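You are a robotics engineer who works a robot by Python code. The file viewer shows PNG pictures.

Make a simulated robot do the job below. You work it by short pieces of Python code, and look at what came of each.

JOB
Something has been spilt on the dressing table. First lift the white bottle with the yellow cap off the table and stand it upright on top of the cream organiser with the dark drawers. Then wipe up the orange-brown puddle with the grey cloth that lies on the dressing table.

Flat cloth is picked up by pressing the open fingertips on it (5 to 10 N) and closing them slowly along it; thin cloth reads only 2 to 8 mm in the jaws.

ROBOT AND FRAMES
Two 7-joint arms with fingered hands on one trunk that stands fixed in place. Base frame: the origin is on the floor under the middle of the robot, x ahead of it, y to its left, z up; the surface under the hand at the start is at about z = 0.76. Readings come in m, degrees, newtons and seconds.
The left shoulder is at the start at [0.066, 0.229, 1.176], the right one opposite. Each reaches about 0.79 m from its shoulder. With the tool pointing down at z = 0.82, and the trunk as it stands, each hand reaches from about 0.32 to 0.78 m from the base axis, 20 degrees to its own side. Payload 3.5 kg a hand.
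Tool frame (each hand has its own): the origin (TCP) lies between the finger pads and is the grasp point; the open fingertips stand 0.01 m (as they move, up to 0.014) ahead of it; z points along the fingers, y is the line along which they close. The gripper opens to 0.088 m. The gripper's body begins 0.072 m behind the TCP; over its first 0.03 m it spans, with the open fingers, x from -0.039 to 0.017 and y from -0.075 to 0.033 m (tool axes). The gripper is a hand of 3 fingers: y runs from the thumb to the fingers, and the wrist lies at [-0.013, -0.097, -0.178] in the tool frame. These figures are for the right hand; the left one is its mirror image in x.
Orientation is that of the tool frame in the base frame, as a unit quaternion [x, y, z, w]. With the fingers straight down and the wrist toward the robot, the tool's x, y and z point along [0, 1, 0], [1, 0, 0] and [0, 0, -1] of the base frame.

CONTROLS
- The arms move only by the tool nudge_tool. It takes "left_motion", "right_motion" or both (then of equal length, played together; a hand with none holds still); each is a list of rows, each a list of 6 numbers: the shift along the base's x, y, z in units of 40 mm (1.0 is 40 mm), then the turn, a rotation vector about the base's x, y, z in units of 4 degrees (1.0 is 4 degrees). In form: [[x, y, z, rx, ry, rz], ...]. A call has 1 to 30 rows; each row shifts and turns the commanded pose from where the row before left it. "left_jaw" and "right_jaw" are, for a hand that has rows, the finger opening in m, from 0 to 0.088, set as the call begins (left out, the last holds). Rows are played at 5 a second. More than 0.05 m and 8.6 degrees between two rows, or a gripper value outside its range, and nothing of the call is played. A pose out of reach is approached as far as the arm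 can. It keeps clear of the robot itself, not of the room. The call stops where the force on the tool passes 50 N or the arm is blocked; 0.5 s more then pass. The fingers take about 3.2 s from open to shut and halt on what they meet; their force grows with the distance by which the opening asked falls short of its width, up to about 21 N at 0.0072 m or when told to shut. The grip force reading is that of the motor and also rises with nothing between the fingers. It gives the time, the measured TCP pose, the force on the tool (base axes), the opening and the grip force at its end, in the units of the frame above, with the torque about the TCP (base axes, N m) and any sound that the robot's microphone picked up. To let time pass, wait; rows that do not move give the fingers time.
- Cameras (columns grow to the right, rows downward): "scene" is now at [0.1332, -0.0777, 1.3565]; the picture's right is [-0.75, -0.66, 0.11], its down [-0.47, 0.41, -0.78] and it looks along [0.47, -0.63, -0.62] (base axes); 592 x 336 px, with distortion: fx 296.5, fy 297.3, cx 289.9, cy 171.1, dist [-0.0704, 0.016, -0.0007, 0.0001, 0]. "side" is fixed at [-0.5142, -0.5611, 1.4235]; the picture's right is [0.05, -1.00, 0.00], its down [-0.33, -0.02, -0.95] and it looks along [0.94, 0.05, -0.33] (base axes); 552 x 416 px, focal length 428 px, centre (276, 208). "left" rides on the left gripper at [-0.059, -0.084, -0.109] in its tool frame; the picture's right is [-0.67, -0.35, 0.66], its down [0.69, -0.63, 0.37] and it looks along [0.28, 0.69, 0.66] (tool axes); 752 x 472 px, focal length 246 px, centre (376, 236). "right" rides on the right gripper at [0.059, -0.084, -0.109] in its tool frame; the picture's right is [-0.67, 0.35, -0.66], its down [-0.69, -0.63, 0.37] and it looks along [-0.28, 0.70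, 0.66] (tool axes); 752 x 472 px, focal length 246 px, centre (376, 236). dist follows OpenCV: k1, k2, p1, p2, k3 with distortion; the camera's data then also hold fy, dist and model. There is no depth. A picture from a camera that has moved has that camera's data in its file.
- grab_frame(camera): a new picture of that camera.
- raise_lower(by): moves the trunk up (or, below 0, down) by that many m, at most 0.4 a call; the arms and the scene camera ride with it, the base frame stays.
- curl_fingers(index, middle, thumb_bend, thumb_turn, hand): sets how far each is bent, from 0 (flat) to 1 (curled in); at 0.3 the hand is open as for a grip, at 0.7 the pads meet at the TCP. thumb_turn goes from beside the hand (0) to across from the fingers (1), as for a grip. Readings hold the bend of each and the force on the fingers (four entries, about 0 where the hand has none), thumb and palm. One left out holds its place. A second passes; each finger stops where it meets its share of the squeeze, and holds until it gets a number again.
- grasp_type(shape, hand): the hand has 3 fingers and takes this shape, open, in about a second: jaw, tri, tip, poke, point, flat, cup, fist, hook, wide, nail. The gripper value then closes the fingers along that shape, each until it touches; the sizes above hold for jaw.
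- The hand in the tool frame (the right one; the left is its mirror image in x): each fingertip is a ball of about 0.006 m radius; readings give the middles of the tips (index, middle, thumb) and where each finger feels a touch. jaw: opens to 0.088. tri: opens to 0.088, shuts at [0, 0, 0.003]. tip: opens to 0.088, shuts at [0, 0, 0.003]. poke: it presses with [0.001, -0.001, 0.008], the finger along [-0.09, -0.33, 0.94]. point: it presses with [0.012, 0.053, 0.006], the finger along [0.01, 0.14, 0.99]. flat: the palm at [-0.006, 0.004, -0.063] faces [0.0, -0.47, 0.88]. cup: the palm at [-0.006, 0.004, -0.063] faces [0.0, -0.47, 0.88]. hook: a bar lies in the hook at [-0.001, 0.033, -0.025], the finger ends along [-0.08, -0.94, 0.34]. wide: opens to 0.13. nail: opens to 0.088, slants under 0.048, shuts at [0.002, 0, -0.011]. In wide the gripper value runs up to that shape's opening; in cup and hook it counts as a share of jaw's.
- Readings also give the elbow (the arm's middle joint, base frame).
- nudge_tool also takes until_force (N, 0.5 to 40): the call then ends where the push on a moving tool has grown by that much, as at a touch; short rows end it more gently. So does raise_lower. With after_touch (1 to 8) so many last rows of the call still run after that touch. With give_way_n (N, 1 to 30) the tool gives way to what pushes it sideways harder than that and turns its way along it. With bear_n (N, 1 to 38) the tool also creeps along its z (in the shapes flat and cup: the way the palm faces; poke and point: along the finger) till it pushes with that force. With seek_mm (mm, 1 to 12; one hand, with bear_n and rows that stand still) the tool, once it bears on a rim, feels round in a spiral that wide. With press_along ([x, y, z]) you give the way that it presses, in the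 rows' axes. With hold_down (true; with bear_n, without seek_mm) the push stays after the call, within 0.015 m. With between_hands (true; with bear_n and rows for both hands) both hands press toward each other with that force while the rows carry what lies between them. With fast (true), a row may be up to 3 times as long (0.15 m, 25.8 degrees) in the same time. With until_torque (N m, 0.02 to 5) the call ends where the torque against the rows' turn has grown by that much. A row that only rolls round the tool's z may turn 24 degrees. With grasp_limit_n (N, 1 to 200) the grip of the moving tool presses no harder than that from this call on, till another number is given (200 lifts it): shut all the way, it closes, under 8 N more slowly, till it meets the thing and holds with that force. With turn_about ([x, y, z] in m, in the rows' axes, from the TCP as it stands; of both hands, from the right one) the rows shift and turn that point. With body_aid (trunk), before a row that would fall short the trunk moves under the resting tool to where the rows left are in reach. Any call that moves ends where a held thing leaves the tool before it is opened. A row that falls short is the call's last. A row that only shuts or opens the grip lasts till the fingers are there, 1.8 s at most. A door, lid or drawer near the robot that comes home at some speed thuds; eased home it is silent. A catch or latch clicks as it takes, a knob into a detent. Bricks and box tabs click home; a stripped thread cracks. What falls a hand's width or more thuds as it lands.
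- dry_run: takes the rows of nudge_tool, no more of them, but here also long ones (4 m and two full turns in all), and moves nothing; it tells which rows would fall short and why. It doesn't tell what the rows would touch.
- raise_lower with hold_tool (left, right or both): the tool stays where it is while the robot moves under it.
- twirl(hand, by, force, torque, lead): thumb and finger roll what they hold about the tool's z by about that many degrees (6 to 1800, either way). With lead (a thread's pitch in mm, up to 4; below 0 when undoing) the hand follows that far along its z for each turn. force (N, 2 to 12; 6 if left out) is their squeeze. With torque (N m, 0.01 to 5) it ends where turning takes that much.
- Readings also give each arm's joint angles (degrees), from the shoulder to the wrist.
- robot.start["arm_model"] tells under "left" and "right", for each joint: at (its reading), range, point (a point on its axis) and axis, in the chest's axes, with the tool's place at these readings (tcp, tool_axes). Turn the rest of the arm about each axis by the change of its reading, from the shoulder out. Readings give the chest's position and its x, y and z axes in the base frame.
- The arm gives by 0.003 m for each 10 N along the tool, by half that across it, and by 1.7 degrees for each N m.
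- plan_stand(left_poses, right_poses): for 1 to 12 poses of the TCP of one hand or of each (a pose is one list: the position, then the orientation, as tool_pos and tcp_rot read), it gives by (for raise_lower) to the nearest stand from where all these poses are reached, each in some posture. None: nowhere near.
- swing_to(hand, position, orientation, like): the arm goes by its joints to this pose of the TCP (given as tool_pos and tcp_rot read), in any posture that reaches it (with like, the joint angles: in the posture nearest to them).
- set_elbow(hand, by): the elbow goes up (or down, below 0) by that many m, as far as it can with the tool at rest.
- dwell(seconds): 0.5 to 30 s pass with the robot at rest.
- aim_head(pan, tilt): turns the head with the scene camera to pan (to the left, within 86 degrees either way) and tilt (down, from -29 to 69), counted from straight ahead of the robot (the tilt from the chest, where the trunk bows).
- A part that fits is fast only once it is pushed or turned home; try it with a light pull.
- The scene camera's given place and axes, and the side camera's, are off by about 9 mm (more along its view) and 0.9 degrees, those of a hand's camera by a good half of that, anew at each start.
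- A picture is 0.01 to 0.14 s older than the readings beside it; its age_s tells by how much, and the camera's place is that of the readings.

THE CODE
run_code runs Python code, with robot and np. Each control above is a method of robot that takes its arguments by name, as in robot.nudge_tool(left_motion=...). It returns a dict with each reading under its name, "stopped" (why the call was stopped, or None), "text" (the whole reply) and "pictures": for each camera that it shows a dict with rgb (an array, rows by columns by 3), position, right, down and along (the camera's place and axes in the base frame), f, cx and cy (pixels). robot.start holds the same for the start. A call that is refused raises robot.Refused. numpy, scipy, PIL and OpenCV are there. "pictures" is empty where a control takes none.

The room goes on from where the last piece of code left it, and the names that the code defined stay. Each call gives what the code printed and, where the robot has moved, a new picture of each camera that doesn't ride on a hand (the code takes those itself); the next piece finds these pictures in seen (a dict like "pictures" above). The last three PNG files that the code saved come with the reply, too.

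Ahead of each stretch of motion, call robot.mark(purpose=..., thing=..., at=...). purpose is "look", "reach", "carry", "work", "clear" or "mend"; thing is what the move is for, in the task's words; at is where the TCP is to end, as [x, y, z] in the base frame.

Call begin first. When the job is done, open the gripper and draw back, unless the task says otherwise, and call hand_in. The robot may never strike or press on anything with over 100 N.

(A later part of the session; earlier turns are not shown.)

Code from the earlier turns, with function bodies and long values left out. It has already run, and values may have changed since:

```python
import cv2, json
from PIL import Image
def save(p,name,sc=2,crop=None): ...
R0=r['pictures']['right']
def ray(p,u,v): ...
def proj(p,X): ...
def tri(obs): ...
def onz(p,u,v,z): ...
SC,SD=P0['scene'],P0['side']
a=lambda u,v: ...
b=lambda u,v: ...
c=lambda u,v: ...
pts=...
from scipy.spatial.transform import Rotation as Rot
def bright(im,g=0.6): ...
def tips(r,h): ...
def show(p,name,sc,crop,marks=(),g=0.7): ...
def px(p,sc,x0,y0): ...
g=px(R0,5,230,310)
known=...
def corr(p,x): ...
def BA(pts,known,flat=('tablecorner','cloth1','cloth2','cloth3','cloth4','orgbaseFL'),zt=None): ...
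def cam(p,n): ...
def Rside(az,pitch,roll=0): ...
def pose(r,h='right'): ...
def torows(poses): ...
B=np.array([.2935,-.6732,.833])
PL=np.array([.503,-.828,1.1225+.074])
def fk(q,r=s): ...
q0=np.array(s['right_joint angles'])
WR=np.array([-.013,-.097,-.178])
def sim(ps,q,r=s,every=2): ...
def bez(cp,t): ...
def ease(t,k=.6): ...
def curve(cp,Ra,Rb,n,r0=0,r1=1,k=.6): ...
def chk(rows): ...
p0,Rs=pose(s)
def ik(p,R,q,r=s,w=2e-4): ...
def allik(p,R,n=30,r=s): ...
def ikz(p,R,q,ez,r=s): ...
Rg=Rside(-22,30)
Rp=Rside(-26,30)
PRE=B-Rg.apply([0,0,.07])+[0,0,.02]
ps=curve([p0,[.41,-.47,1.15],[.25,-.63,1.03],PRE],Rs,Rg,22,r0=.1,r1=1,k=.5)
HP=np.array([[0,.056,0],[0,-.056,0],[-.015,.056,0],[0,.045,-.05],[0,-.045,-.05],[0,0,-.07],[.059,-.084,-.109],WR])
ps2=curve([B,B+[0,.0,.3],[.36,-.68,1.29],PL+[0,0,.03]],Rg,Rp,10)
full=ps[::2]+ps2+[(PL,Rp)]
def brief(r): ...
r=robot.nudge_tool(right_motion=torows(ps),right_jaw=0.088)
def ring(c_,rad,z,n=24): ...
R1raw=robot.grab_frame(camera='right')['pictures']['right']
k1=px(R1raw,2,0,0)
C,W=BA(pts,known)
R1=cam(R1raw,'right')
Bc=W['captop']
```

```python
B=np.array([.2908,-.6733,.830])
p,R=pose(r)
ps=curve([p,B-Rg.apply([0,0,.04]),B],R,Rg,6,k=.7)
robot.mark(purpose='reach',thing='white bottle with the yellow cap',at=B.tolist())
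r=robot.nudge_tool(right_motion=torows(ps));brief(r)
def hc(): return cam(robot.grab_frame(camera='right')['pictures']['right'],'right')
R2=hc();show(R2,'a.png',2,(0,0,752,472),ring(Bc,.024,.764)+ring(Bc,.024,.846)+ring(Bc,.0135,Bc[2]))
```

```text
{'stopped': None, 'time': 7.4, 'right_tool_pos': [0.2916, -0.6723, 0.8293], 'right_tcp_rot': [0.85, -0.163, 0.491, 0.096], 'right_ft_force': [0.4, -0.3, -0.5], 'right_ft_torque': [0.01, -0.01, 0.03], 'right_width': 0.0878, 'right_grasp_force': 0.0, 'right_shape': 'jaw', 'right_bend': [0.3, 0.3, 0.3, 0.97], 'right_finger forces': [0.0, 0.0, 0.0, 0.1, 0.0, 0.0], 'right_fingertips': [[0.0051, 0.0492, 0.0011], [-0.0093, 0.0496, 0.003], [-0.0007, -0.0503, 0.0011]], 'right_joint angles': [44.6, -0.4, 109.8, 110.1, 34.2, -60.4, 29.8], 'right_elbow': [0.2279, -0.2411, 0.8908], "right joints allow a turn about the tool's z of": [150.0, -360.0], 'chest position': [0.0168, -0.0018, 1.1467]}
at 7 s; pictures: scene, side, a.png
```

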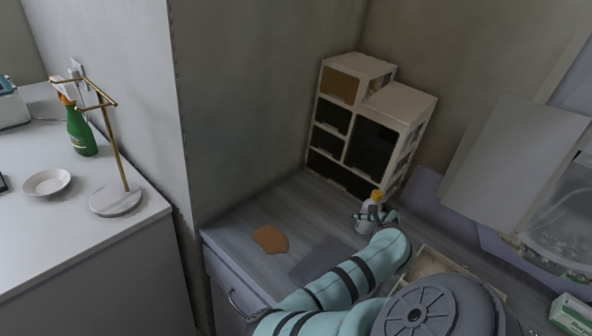

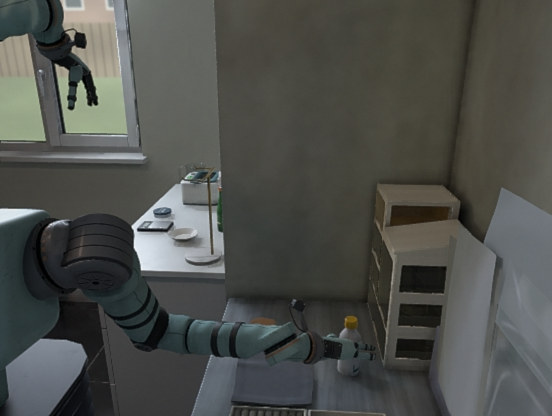

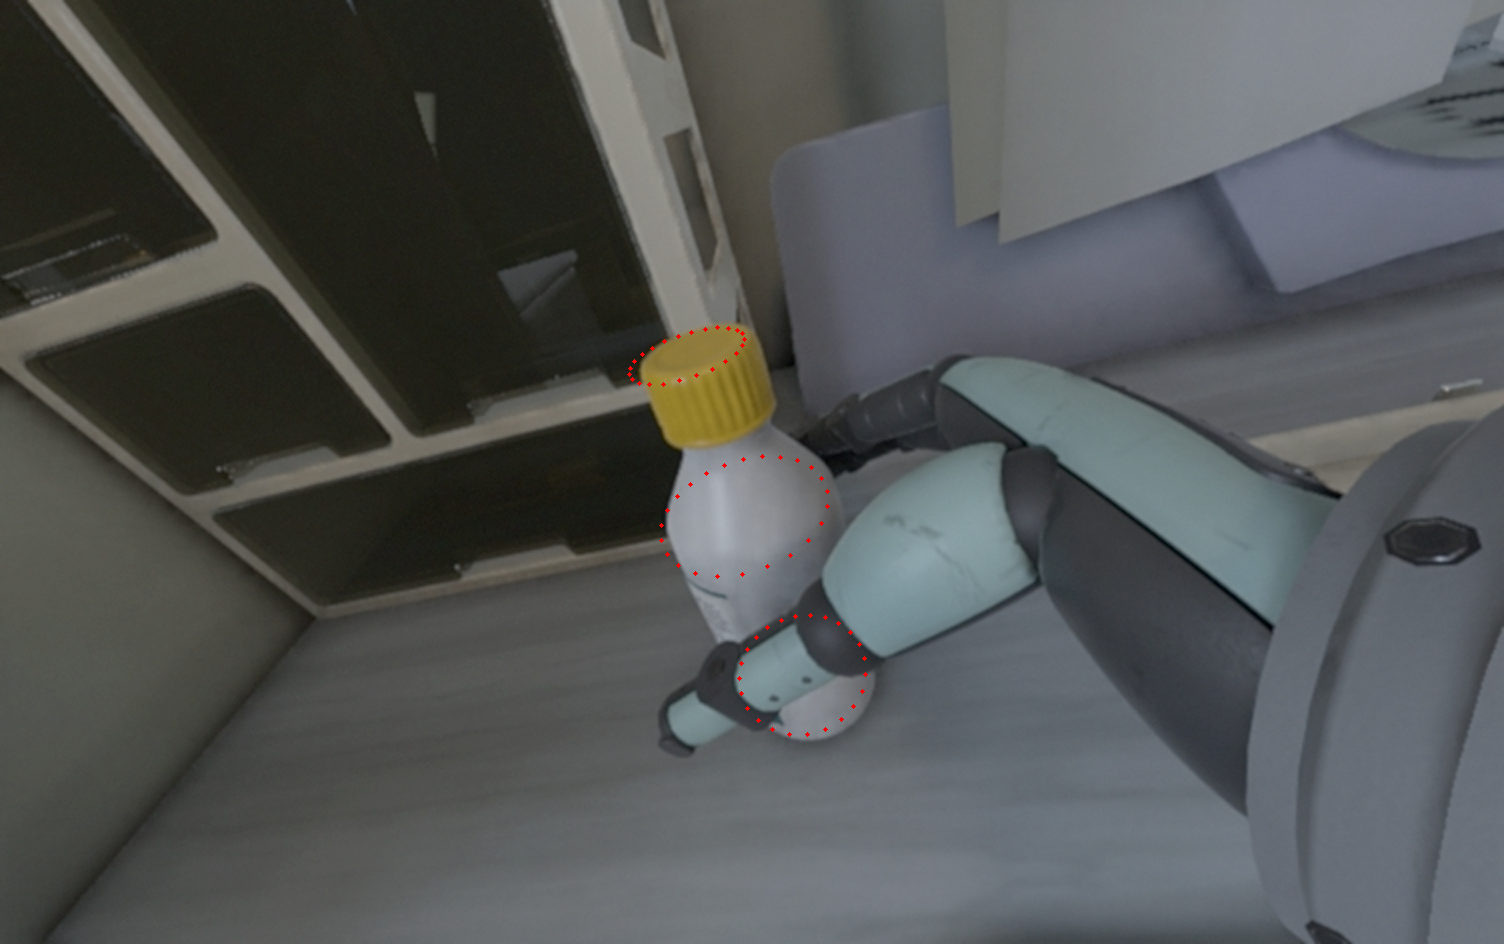

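```python
Z=[0.]*6
r=robot.nudge_tool(right_motion=[Z],right_jaw=0.0,grasp_limit_n=14);brief(r)
R3=hc();show(R3,'a.png',2,(0,0,752,472),ring(Bc,.024,.764)+ring(Bc,.024,.846)+ring(Bc,.0135,Bc[2]))
```

```text
{'stopped': None, 'time': 9.9, 'right_tool_pos': [0.2915, -0.6721, 0.8293], 'right_tcp_rot': [0.85, -0.163, 0.491, 0.096], 'right_ft_force': [-0.3, -0.6, -0.1], 'right_mean force': [0.18, 0.08, -0.22], 'right_ft_torque': [0.04, 0.0, -0.02], 'right_width': 0.0399, 'right_grasp_force': 14.4, 'right_shape': 'jaw', 'right_bend': [0.53, 0.51, 0.53, 1.0], 'right_finger forces': [8.3, 4.9, 0.0, 0.0, 13.4, 0.0], 'right_fingertips': [[0.0047, 0.0248, 0.0035], [-0.0089, 0.0272, 0.0024], [0.0001, -0.0283, 0.0017]], 'right_touch': [[0.0058, 0.0218, 0.0025], [-0.0086, 0.0231, 0.0035], [-0.0006, -0.0232, 0.001]], 'right_joint angles': [44.6, -0.5, 109.8, 110.2, 34.2, -60.5, 29.9], 'right_elbow': [0.2279, -0.2411, 0.8908], "right joints allow a turn about the tool's z of": [150.0, -360.0], 'chest position': [0.0168, -0.0018, 1.1467]}
at 10 s; pictures: scene, side, a.png
```

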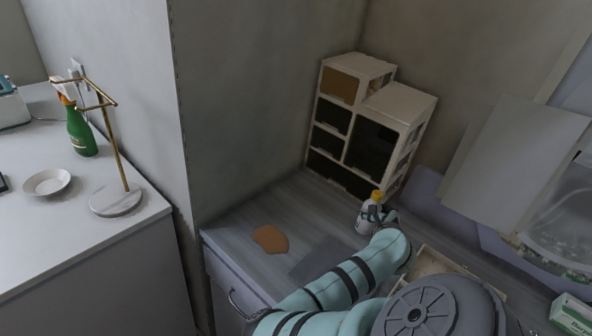

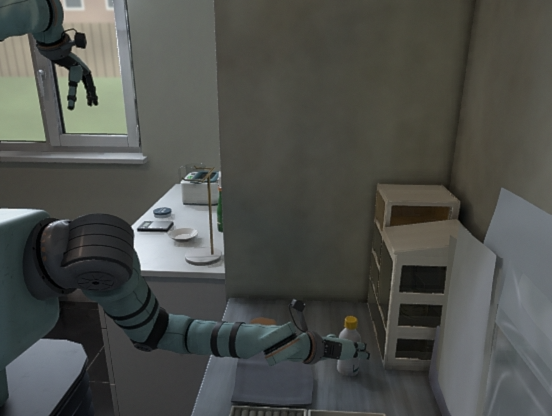

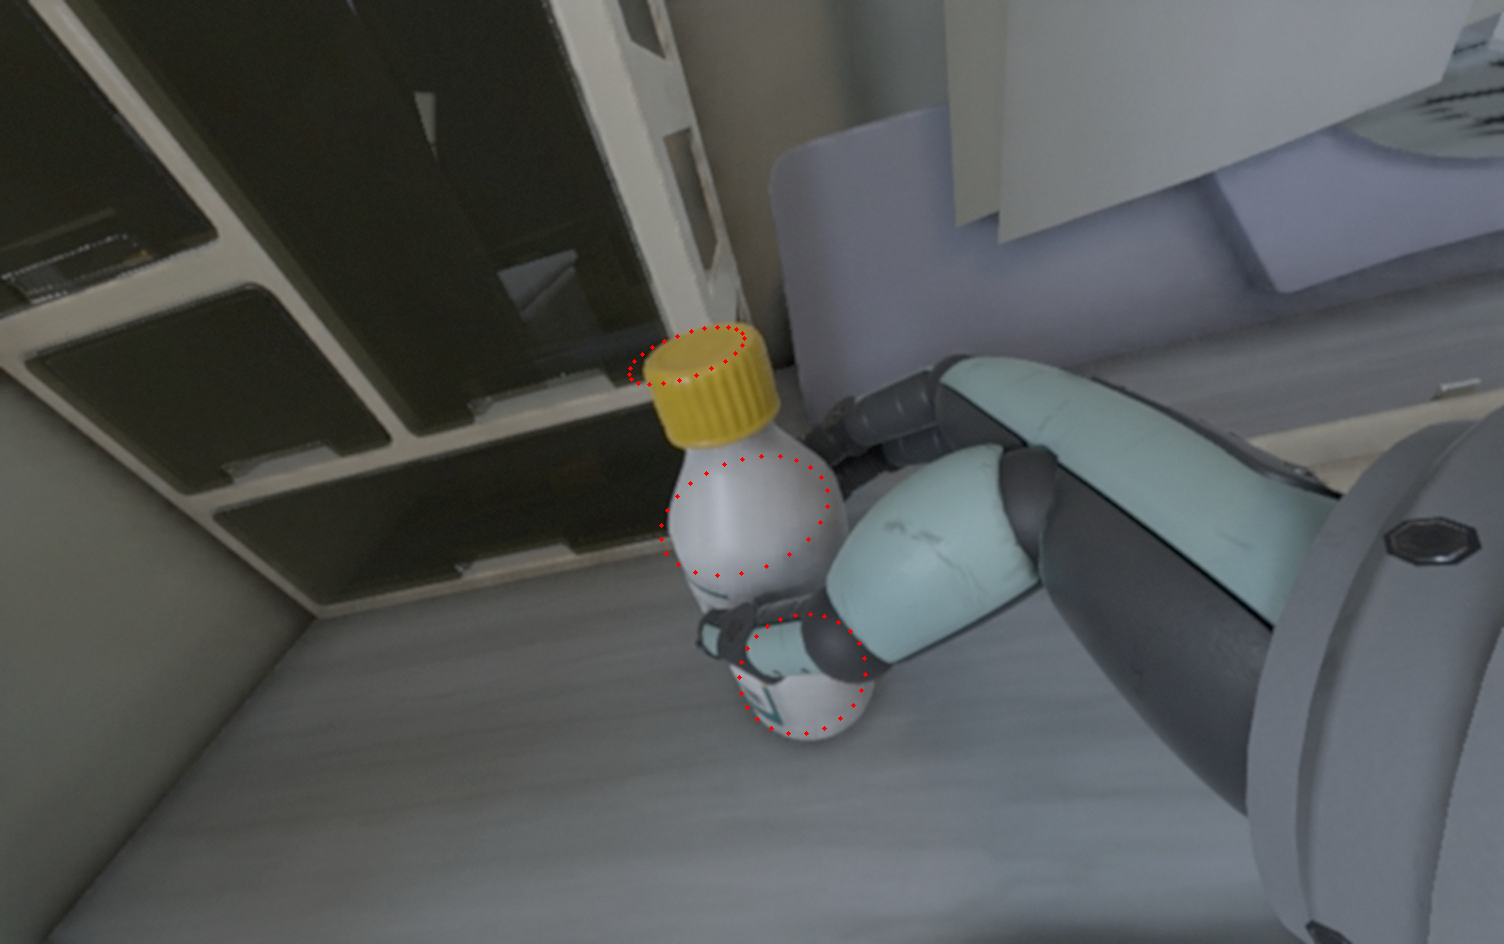

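```python
p,R=pose(r)
PL=np.array([.503,-.830,1.123+(p[2]-.7595)])
Rp=Rot.from_euler('z',-5,degrees=True)*R
AB=PL+[0,0,.014]
ps=curve([p,p+[0,0,.2],[.33,-.67,1.27],[.48,-.80,1.27],AB],R,Rp,28,k=.85)
rows=torows(ps);chk(rows)
def boxd(X,lo,hi): return np.linalg.norm(np.maximum(np.maximum(np.array(lo)-X,X-np.array(hi)),0),axis=-1).min()
cl=[]
for q_,Rq in ps:
    X=np.array(ring(q_,.025,q_[2]-.07)+list(q_+Rq.apply([[0,.045,-.02],[-.02,.045,-.04]])))
    cl.append(min(boxd(X,[.29,-.93,.76],[.44,-.755,1.07]),boxd(X,[.435,-.93,.76],[.59,-.755,1.123])))
print(np.round(cl,3))
t=robot.dry_run(right_motion=rows+[[0,0,-.5,0,0,0]])['text'];print(t)
if t.startswith('every') and min(cl[:-3])>.022:
    robot.mark(purpose='carry',thing='white bottle with the yellow cap',at=PL.tolist())
    r=robot.nudge_tool(right_motion=rows);brief(r)
    R4=hc();p,R=pose(r);show(R4,'a.png',2,(0,0,752,472),ring(p,.024,p[2]-.0655)+ring(p,.0135,p[2]+.064)+[W[k] for k in('upFL','upFR','upBL','upBR')])
```

```text
28 max step 0.03409726619201044 0.25407707725947726
[0.057 0.057 0.057 0.057 0.057 0.056 0.054 0.052 0.049 0.044 0.039 0.042
 0.035 0.03  0.042 0.037 0.027 0.032 0.04  0.044 0.045 0.043 0.039 0.034
 0.029 0.024 0.019 0.016 0.014]
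every row is in reach
right fingertips at the last pose, as now bent (base frame): [[0.495, -0.855, 1.189], [0.488, -0.853, 1.177], [0.516, -0.807, 1.185]]
{'stopped': None, 'time': 16.4, 'right_tool_pos': [0.5014, -0.8304, 1.2058], 'right_tcp_rot': [0.842, -0.202, 0.485, 0.12], 'right_ft_force': [1.3, 0.4, -2.4], 'right_ft_torque': [-0.04, -0.01, -0.02], 'right_width': 0.0386, 'right_grasp_force': 14.0, 'right_shape': 'jaw', 'right_bend': [0.53, 0.51, 0.54, 1.0], 'right_finger forces': [7.2, 5.5, 0.1, 0.0, 12.6, 0.0], 'right_fingertips': [[0.005, 0.0242, 0.0028], [-0.0096, 0.0272, 0.003], [0.0, -0.0272, 0.0024]], 'right_touch': [[0.0043, 0.0217, 0.0013], [-0.009, 0.0231, 0.0035], [-0.0006, -0.023, 0.0024]], 'right_joint angles': [81.4, 52.5, 67.4, 49.7, -29.6, -63.4, 81.8], 'right_elbow': [0.3053, -0.4304, 1.1576], "right joints allow a turn about the tool's z of": [20.0, -100.0], 'chest position': [0.0176, -0.0028, 1.1451]}
at 16 s; pictures: scene, side, a.png
```

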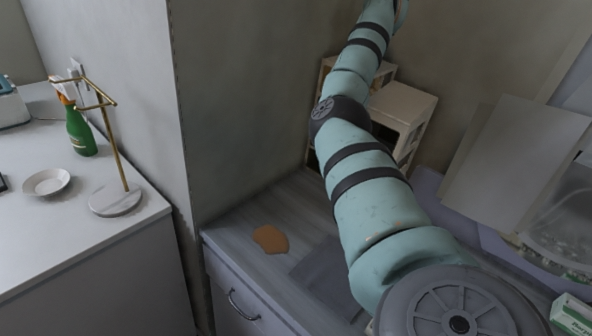

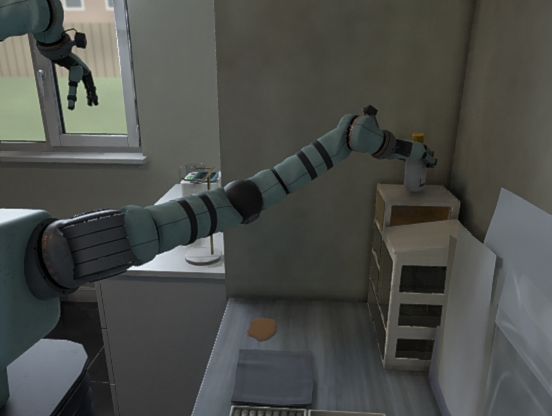

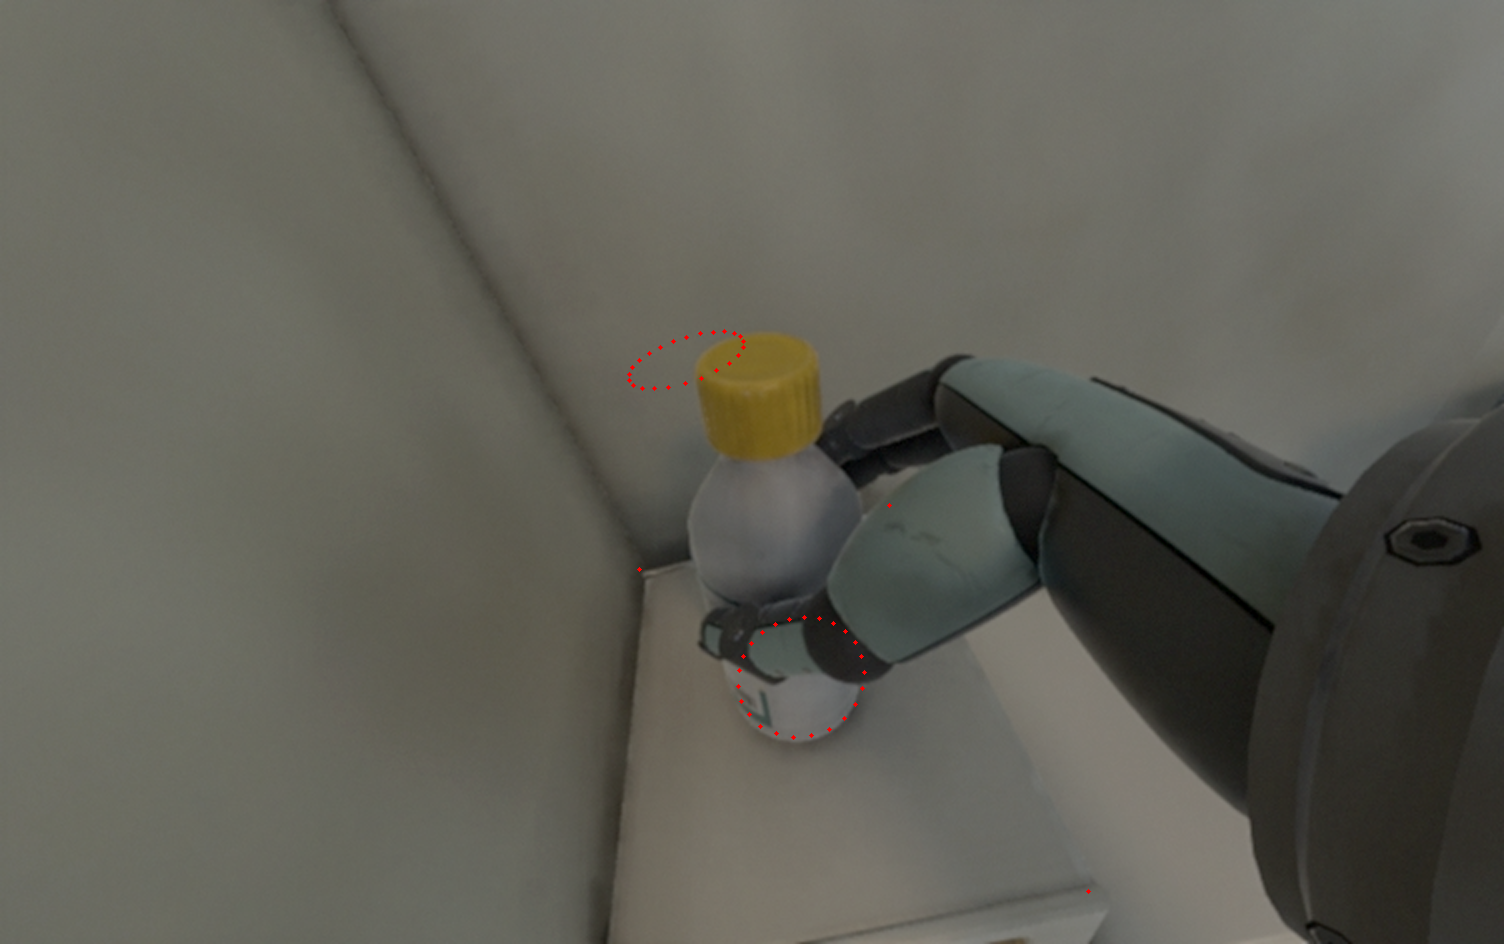

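```python
S4=cam(seen['side'],'side')
show(R4,'a.png',5,(320,150,460,390),g=.6)
show(S4,'b.png',12,(385,120,450,205),g=.6)
show(R2,'c.png',5,(310,150,450,390),g=.6)
```

```text
at 16 s; pictures: a.png, b.png, c.png
```

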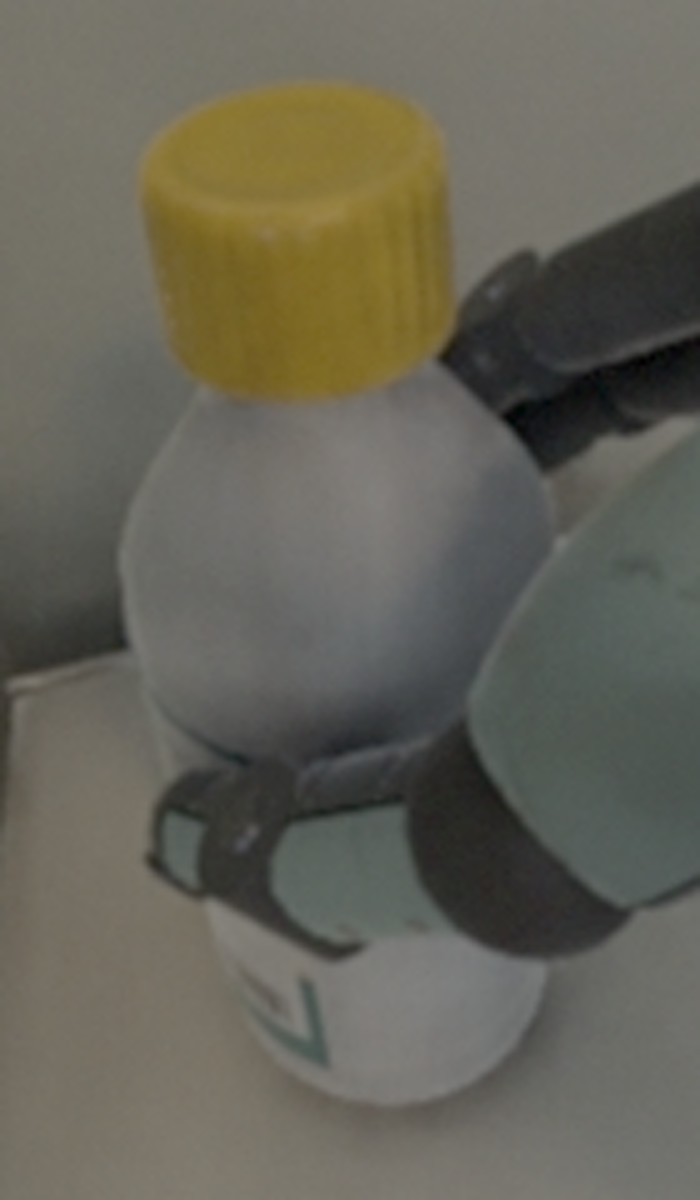

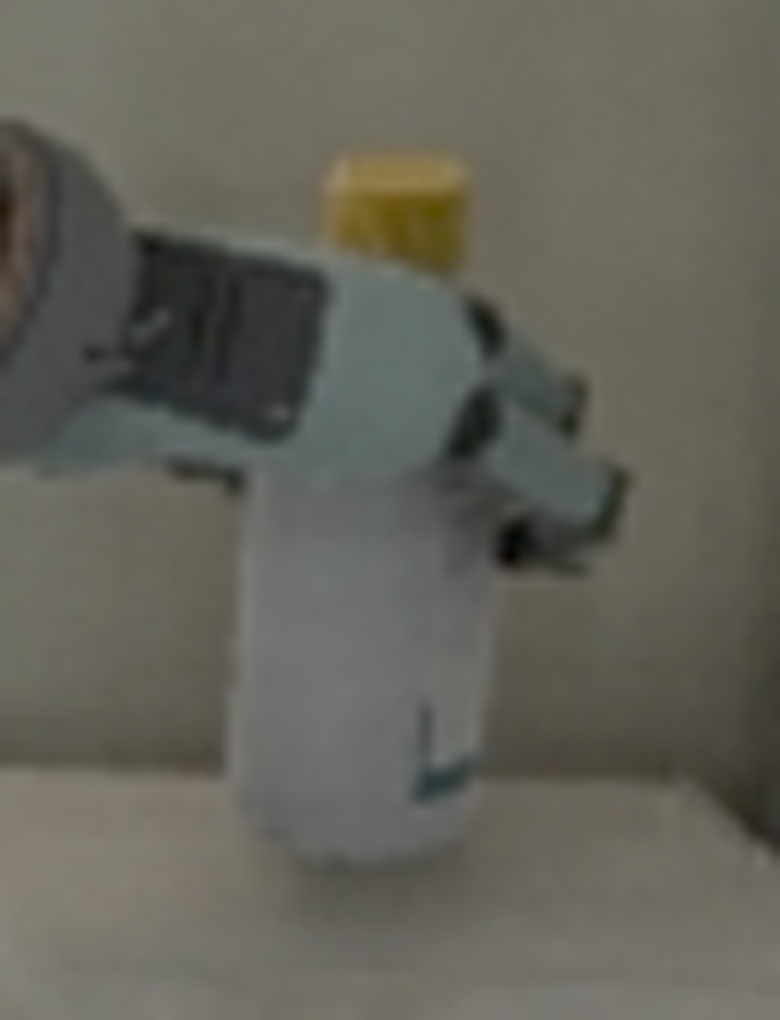

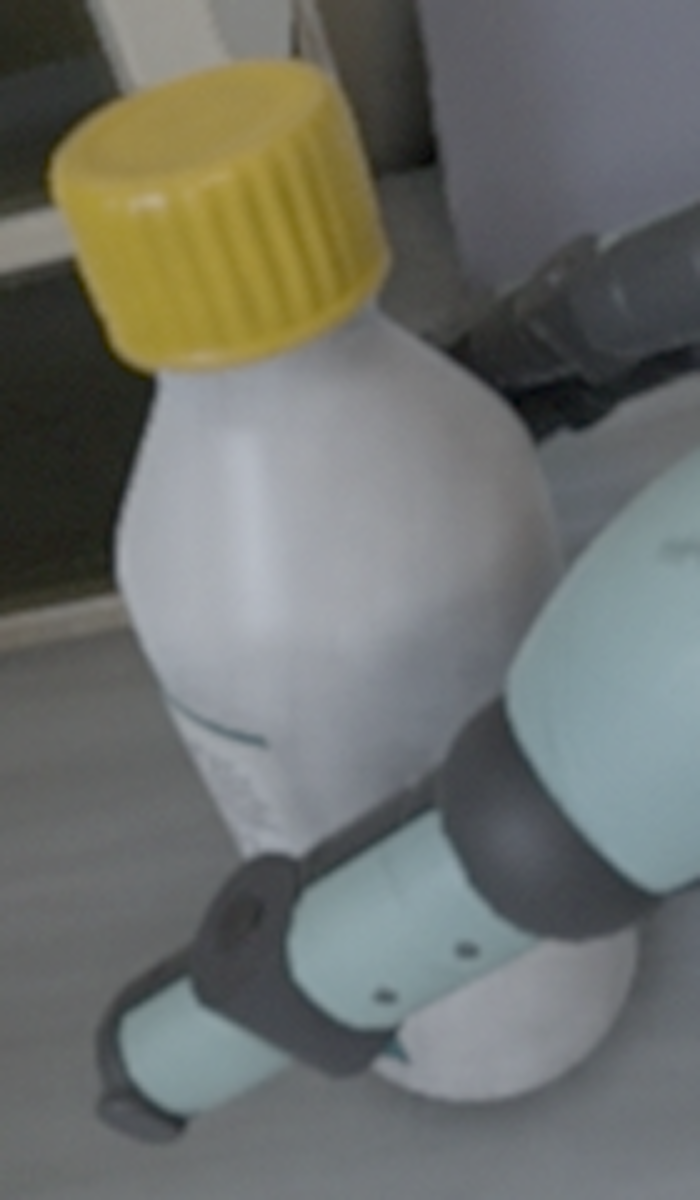

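```python
m=px(R4,5,320,150);n_=px(S4,12,385,120);m2=px(R2,5,310,150)
top,e1=tri([m(295,145),n_(400,172)]);bot,e2=tri([m(388,945),n_(354,812)])
print(top,e1,bot,e2);ax=(top-bot);print(np.linalg.norm(ax));ax/=np.linalg.norm(ax);print(ax,np.degrees(np.arccos(ax[2])))
SDc=cam(SD,'side')
t0,e1=tri([m2(197,125),px(SDc,12,320,305)(374,168)]);b0,e2=tri([m2(475,940),px(SDc,12,320,305)(338,760)])
print(t0,e1,b0,e2,(t0-b0)/np.linalg.norm(t0-b0),np.linalg.norm(t0-b0))
```

```text
[ 0.4858 -0.8249  1.2686] [array([-0.8, -2.6]), array([-0.3,  0.4])] [ 0.5039 -0.8335  1.1348] [array([-0.4, -2.3]), array([-0.7,  0.3])]
0.13530249031944322
[-0.1335  0.0632  0.989 ] 8.494205423201867
[ 0.2879 -0.6722  0.8945] [array([-1.3, -1.2]), array([-0.1,  0.3])] [ 0.2883 -0.6721  0.7626] [array([-0.9, -1.7]), array([-0.5,  0.3])] [-0.0031 -0.0003  1.    ] 0.13196297066799384
at 16 s; pictures: none, as the robot has not moved
```

```python
rv=np.cross(ax,[0,0,1]);rv=rv/np.linalg.norm(rv)*8.3
rows=[list(map(float,np.r_[0,0,-.001/.04,rv*w_/4])) for w_ in(.3,.4,.3)]+[[0,0,-.002/.04,0,0,0]]*9
t=robot.dry_run(right_motion=rows)['text'];print(t)
if t.startswith('every'):
    robot.mark(purpose='carry',thing='white bottle with the yellow cap',at=[.5014,-.8304,1.195])
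    r=robot.nudge_tool(right_motion=rows,until_force=2.5);brief(r)
    R5=hc();p,R=pose(r);show(R5,'a.png',2,(0,0,752,472),ring(p,.024,1.127)+ring(p,.0135,1.257))
    S5=cam(robot.grab_frame(camera='side')['pictures']['side'],'side');show(S5,'b.png',12,(385,120,450,205),g=.6)
```

```text
every row is in reach
right fingertips at the last pose, as now bent (base frame): [[0.496, -0.854, 1.188], [0.487, -0.853, 1.176], [0.515, -0.808, 1.184]]
{'stopped': "stopped in row 10 (right hand): the force on the tool changed by as much as was asked; the commanded pose now lies on the row's line, as far along as the tool got", 'time': 18.8, 'right_tool_pos': [0.5015, -0.8298, 1.1955], 'right_tcp_rot': [0.875, -0.208, 0.424, 0.107], 'right_ft_force': [-1.3, 0.7, -0.8], 'right_ft_torque': [0.01, -0.01, -0.03], 'right_width': 0.0384, 'right_grasp_force': 13.9, 'right_shape': 'jaw', 'right_bend': [0.53, 0.51, 0.54, 1.0], 'right_finger forces': [7.5, 5.4, 0.0, 0.1, 13.0, 0.0], 'right_fingertips': [[0.005, 0.0242, 0.0028], [-0.0096, 0.0272, 0.003], [0.0, -0.0272, 0.0024]], 'right_touch': [[0.0047, 0.0209, 0.0013], [-0.0083, 0.0235, 0.0042], [-0.0001, -0.0229, 0.002]], 'right_joint angles': [84.4, 56.2, 65.0, 40.9, -34.4, -67.7, 84.8], 'right_elbow': [0.2991, -0.4394, 1.1774], "right joints allow a turn about the tool's z of": [10.0, -100.0], 'chest position': [0.0176, -0.0026, 1.1451]}
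at 19 s; pictures: scene, side, a.png, b.png
```

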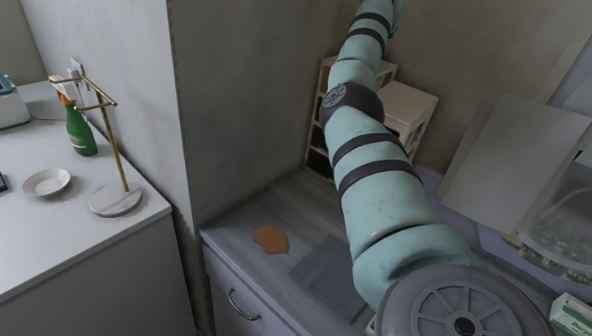

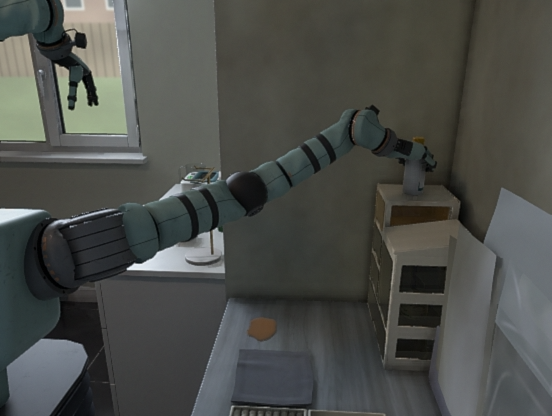

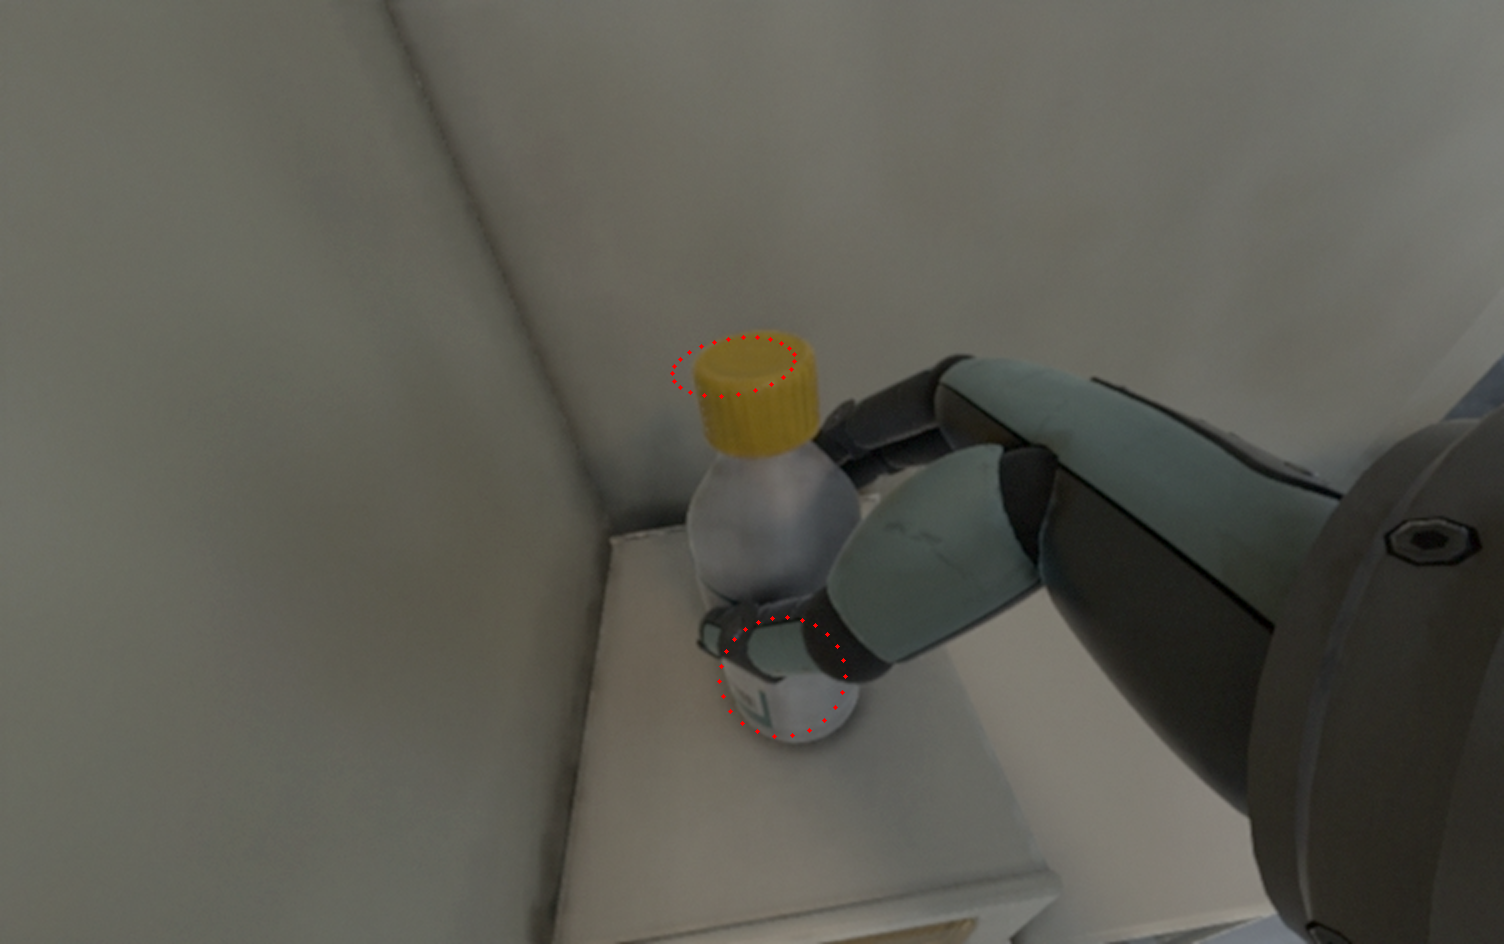

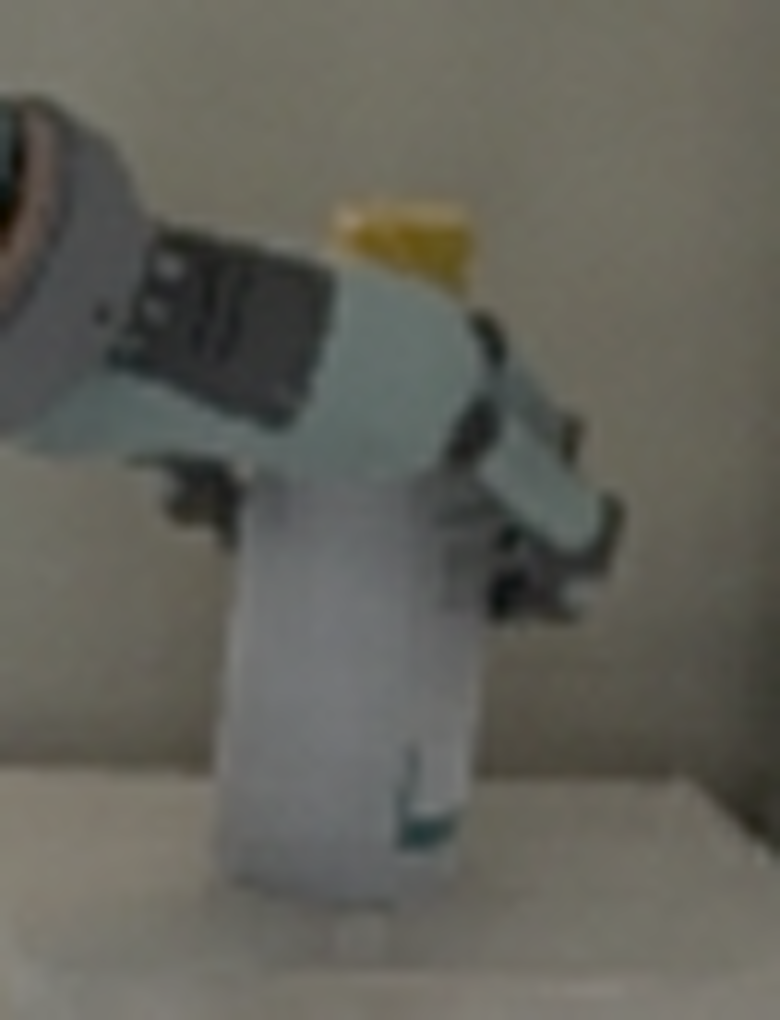

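```python
robot.mark(purpose='clear',thing='white bottle with the yellow cap',at=[.425,-.775,1.235])
r=robot.nudge_tool(right_motion=[Z],right_jaw=0.088,grasp_limit_n=200);brief(r)
R6=hc();p,R=pose(r);show(R6,'a.png',2,(0,0,752,472),ring([.497,-.829],.024,1.127)+ring([.497,-.829],.0135,1.257))
SCc=cam(SC,'scene');R0c=cam(R0,'right')
def topview(p,z=.76,x=(.10,.62),y=(-.78,-.32),res=.0005,g=.7):
    xs=np.arange(x[1],x[0],-res);ys=np.arange(y[1],y[0],-res)
    X,Y=np.meshgrid(xs,ys,indexing='ij');uv=proj(p,np.stack([X,Y,np.full_like(X,z)],-1))
    im=cv2.remap(bright(p['rgb'],g),uv[0].astype(np.float32),uv[1].astype(np.float32),cv2.INTER_CUBIC)
    for gx in np.arange(np.ceil(x[0]*20)/20,x[1],.05):
        i=int((x[1]-gx)/res);cv2.putText(im,'%.2f'%gx,(0,i),0,.45,(255,255,0),1)
        for gy in np.arange(np.ceil(y[0]*20)/20,y[1],.05):
            j=int((y[1]-gy)/res);cv2.drawMarker(im,(j,i),(255,255,0),cv2.MARKER_CROSS,6,1);cv2.putText(im,'%.2f'%gy,(j-20,12),0,.45,(255,255,0),1)
    return im
Image.fromarray(np.hstack([topview(SCc,y=(-.66,-.32)),topview(SDc,y=(-.66,-.32))])).save('b.png')
Image.fromarray(topview(R0c,y=(-.66,-.32))).save('c.png')
```

```text
{'stopped': None, 'time': 20.4, 'right_tool_pos': [0.5014, -0.8297, 1.1957], 'right_tcp_rot': [0.875, -0.208, 0.424, 0.107], 'right_ft_force': [0.1, 0.1, -0.5], 'right_mean force': [-0.11, 0.19, -0.18], 'right_ft_torque': [-0.01, 0.02, 0.0], 'right_width': 0.0824, 'right_grasp_force': 0.1, 'right_shape': 'jaw', 'right_bend': [0.31, 0.3, 0.34, 0.97], 'right_finger forces': [0.0, 0.0, 0.1, 0.0, 0.1, 0.1], 'right_fingertips': [[0.0048, 0.0493, 0.0027], [-0.0092, 0.0484, 0.0047], [-0.0007, -0.0501, 0.0016]], 'right_joint angles': [84.4, 56.2, 65.0, 40.8, -34.4, -67.7, 84.9], 'right_elbow': [0.2991, -0.4394, 1.1774], "right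 joints allow a turn about the tool's z of": [10.0, -100.0], 'chest position': [0.0174, -0.0025, 1.1452]}
at 20 s; pictures: scene, side, a.png, b.png, c.png
```

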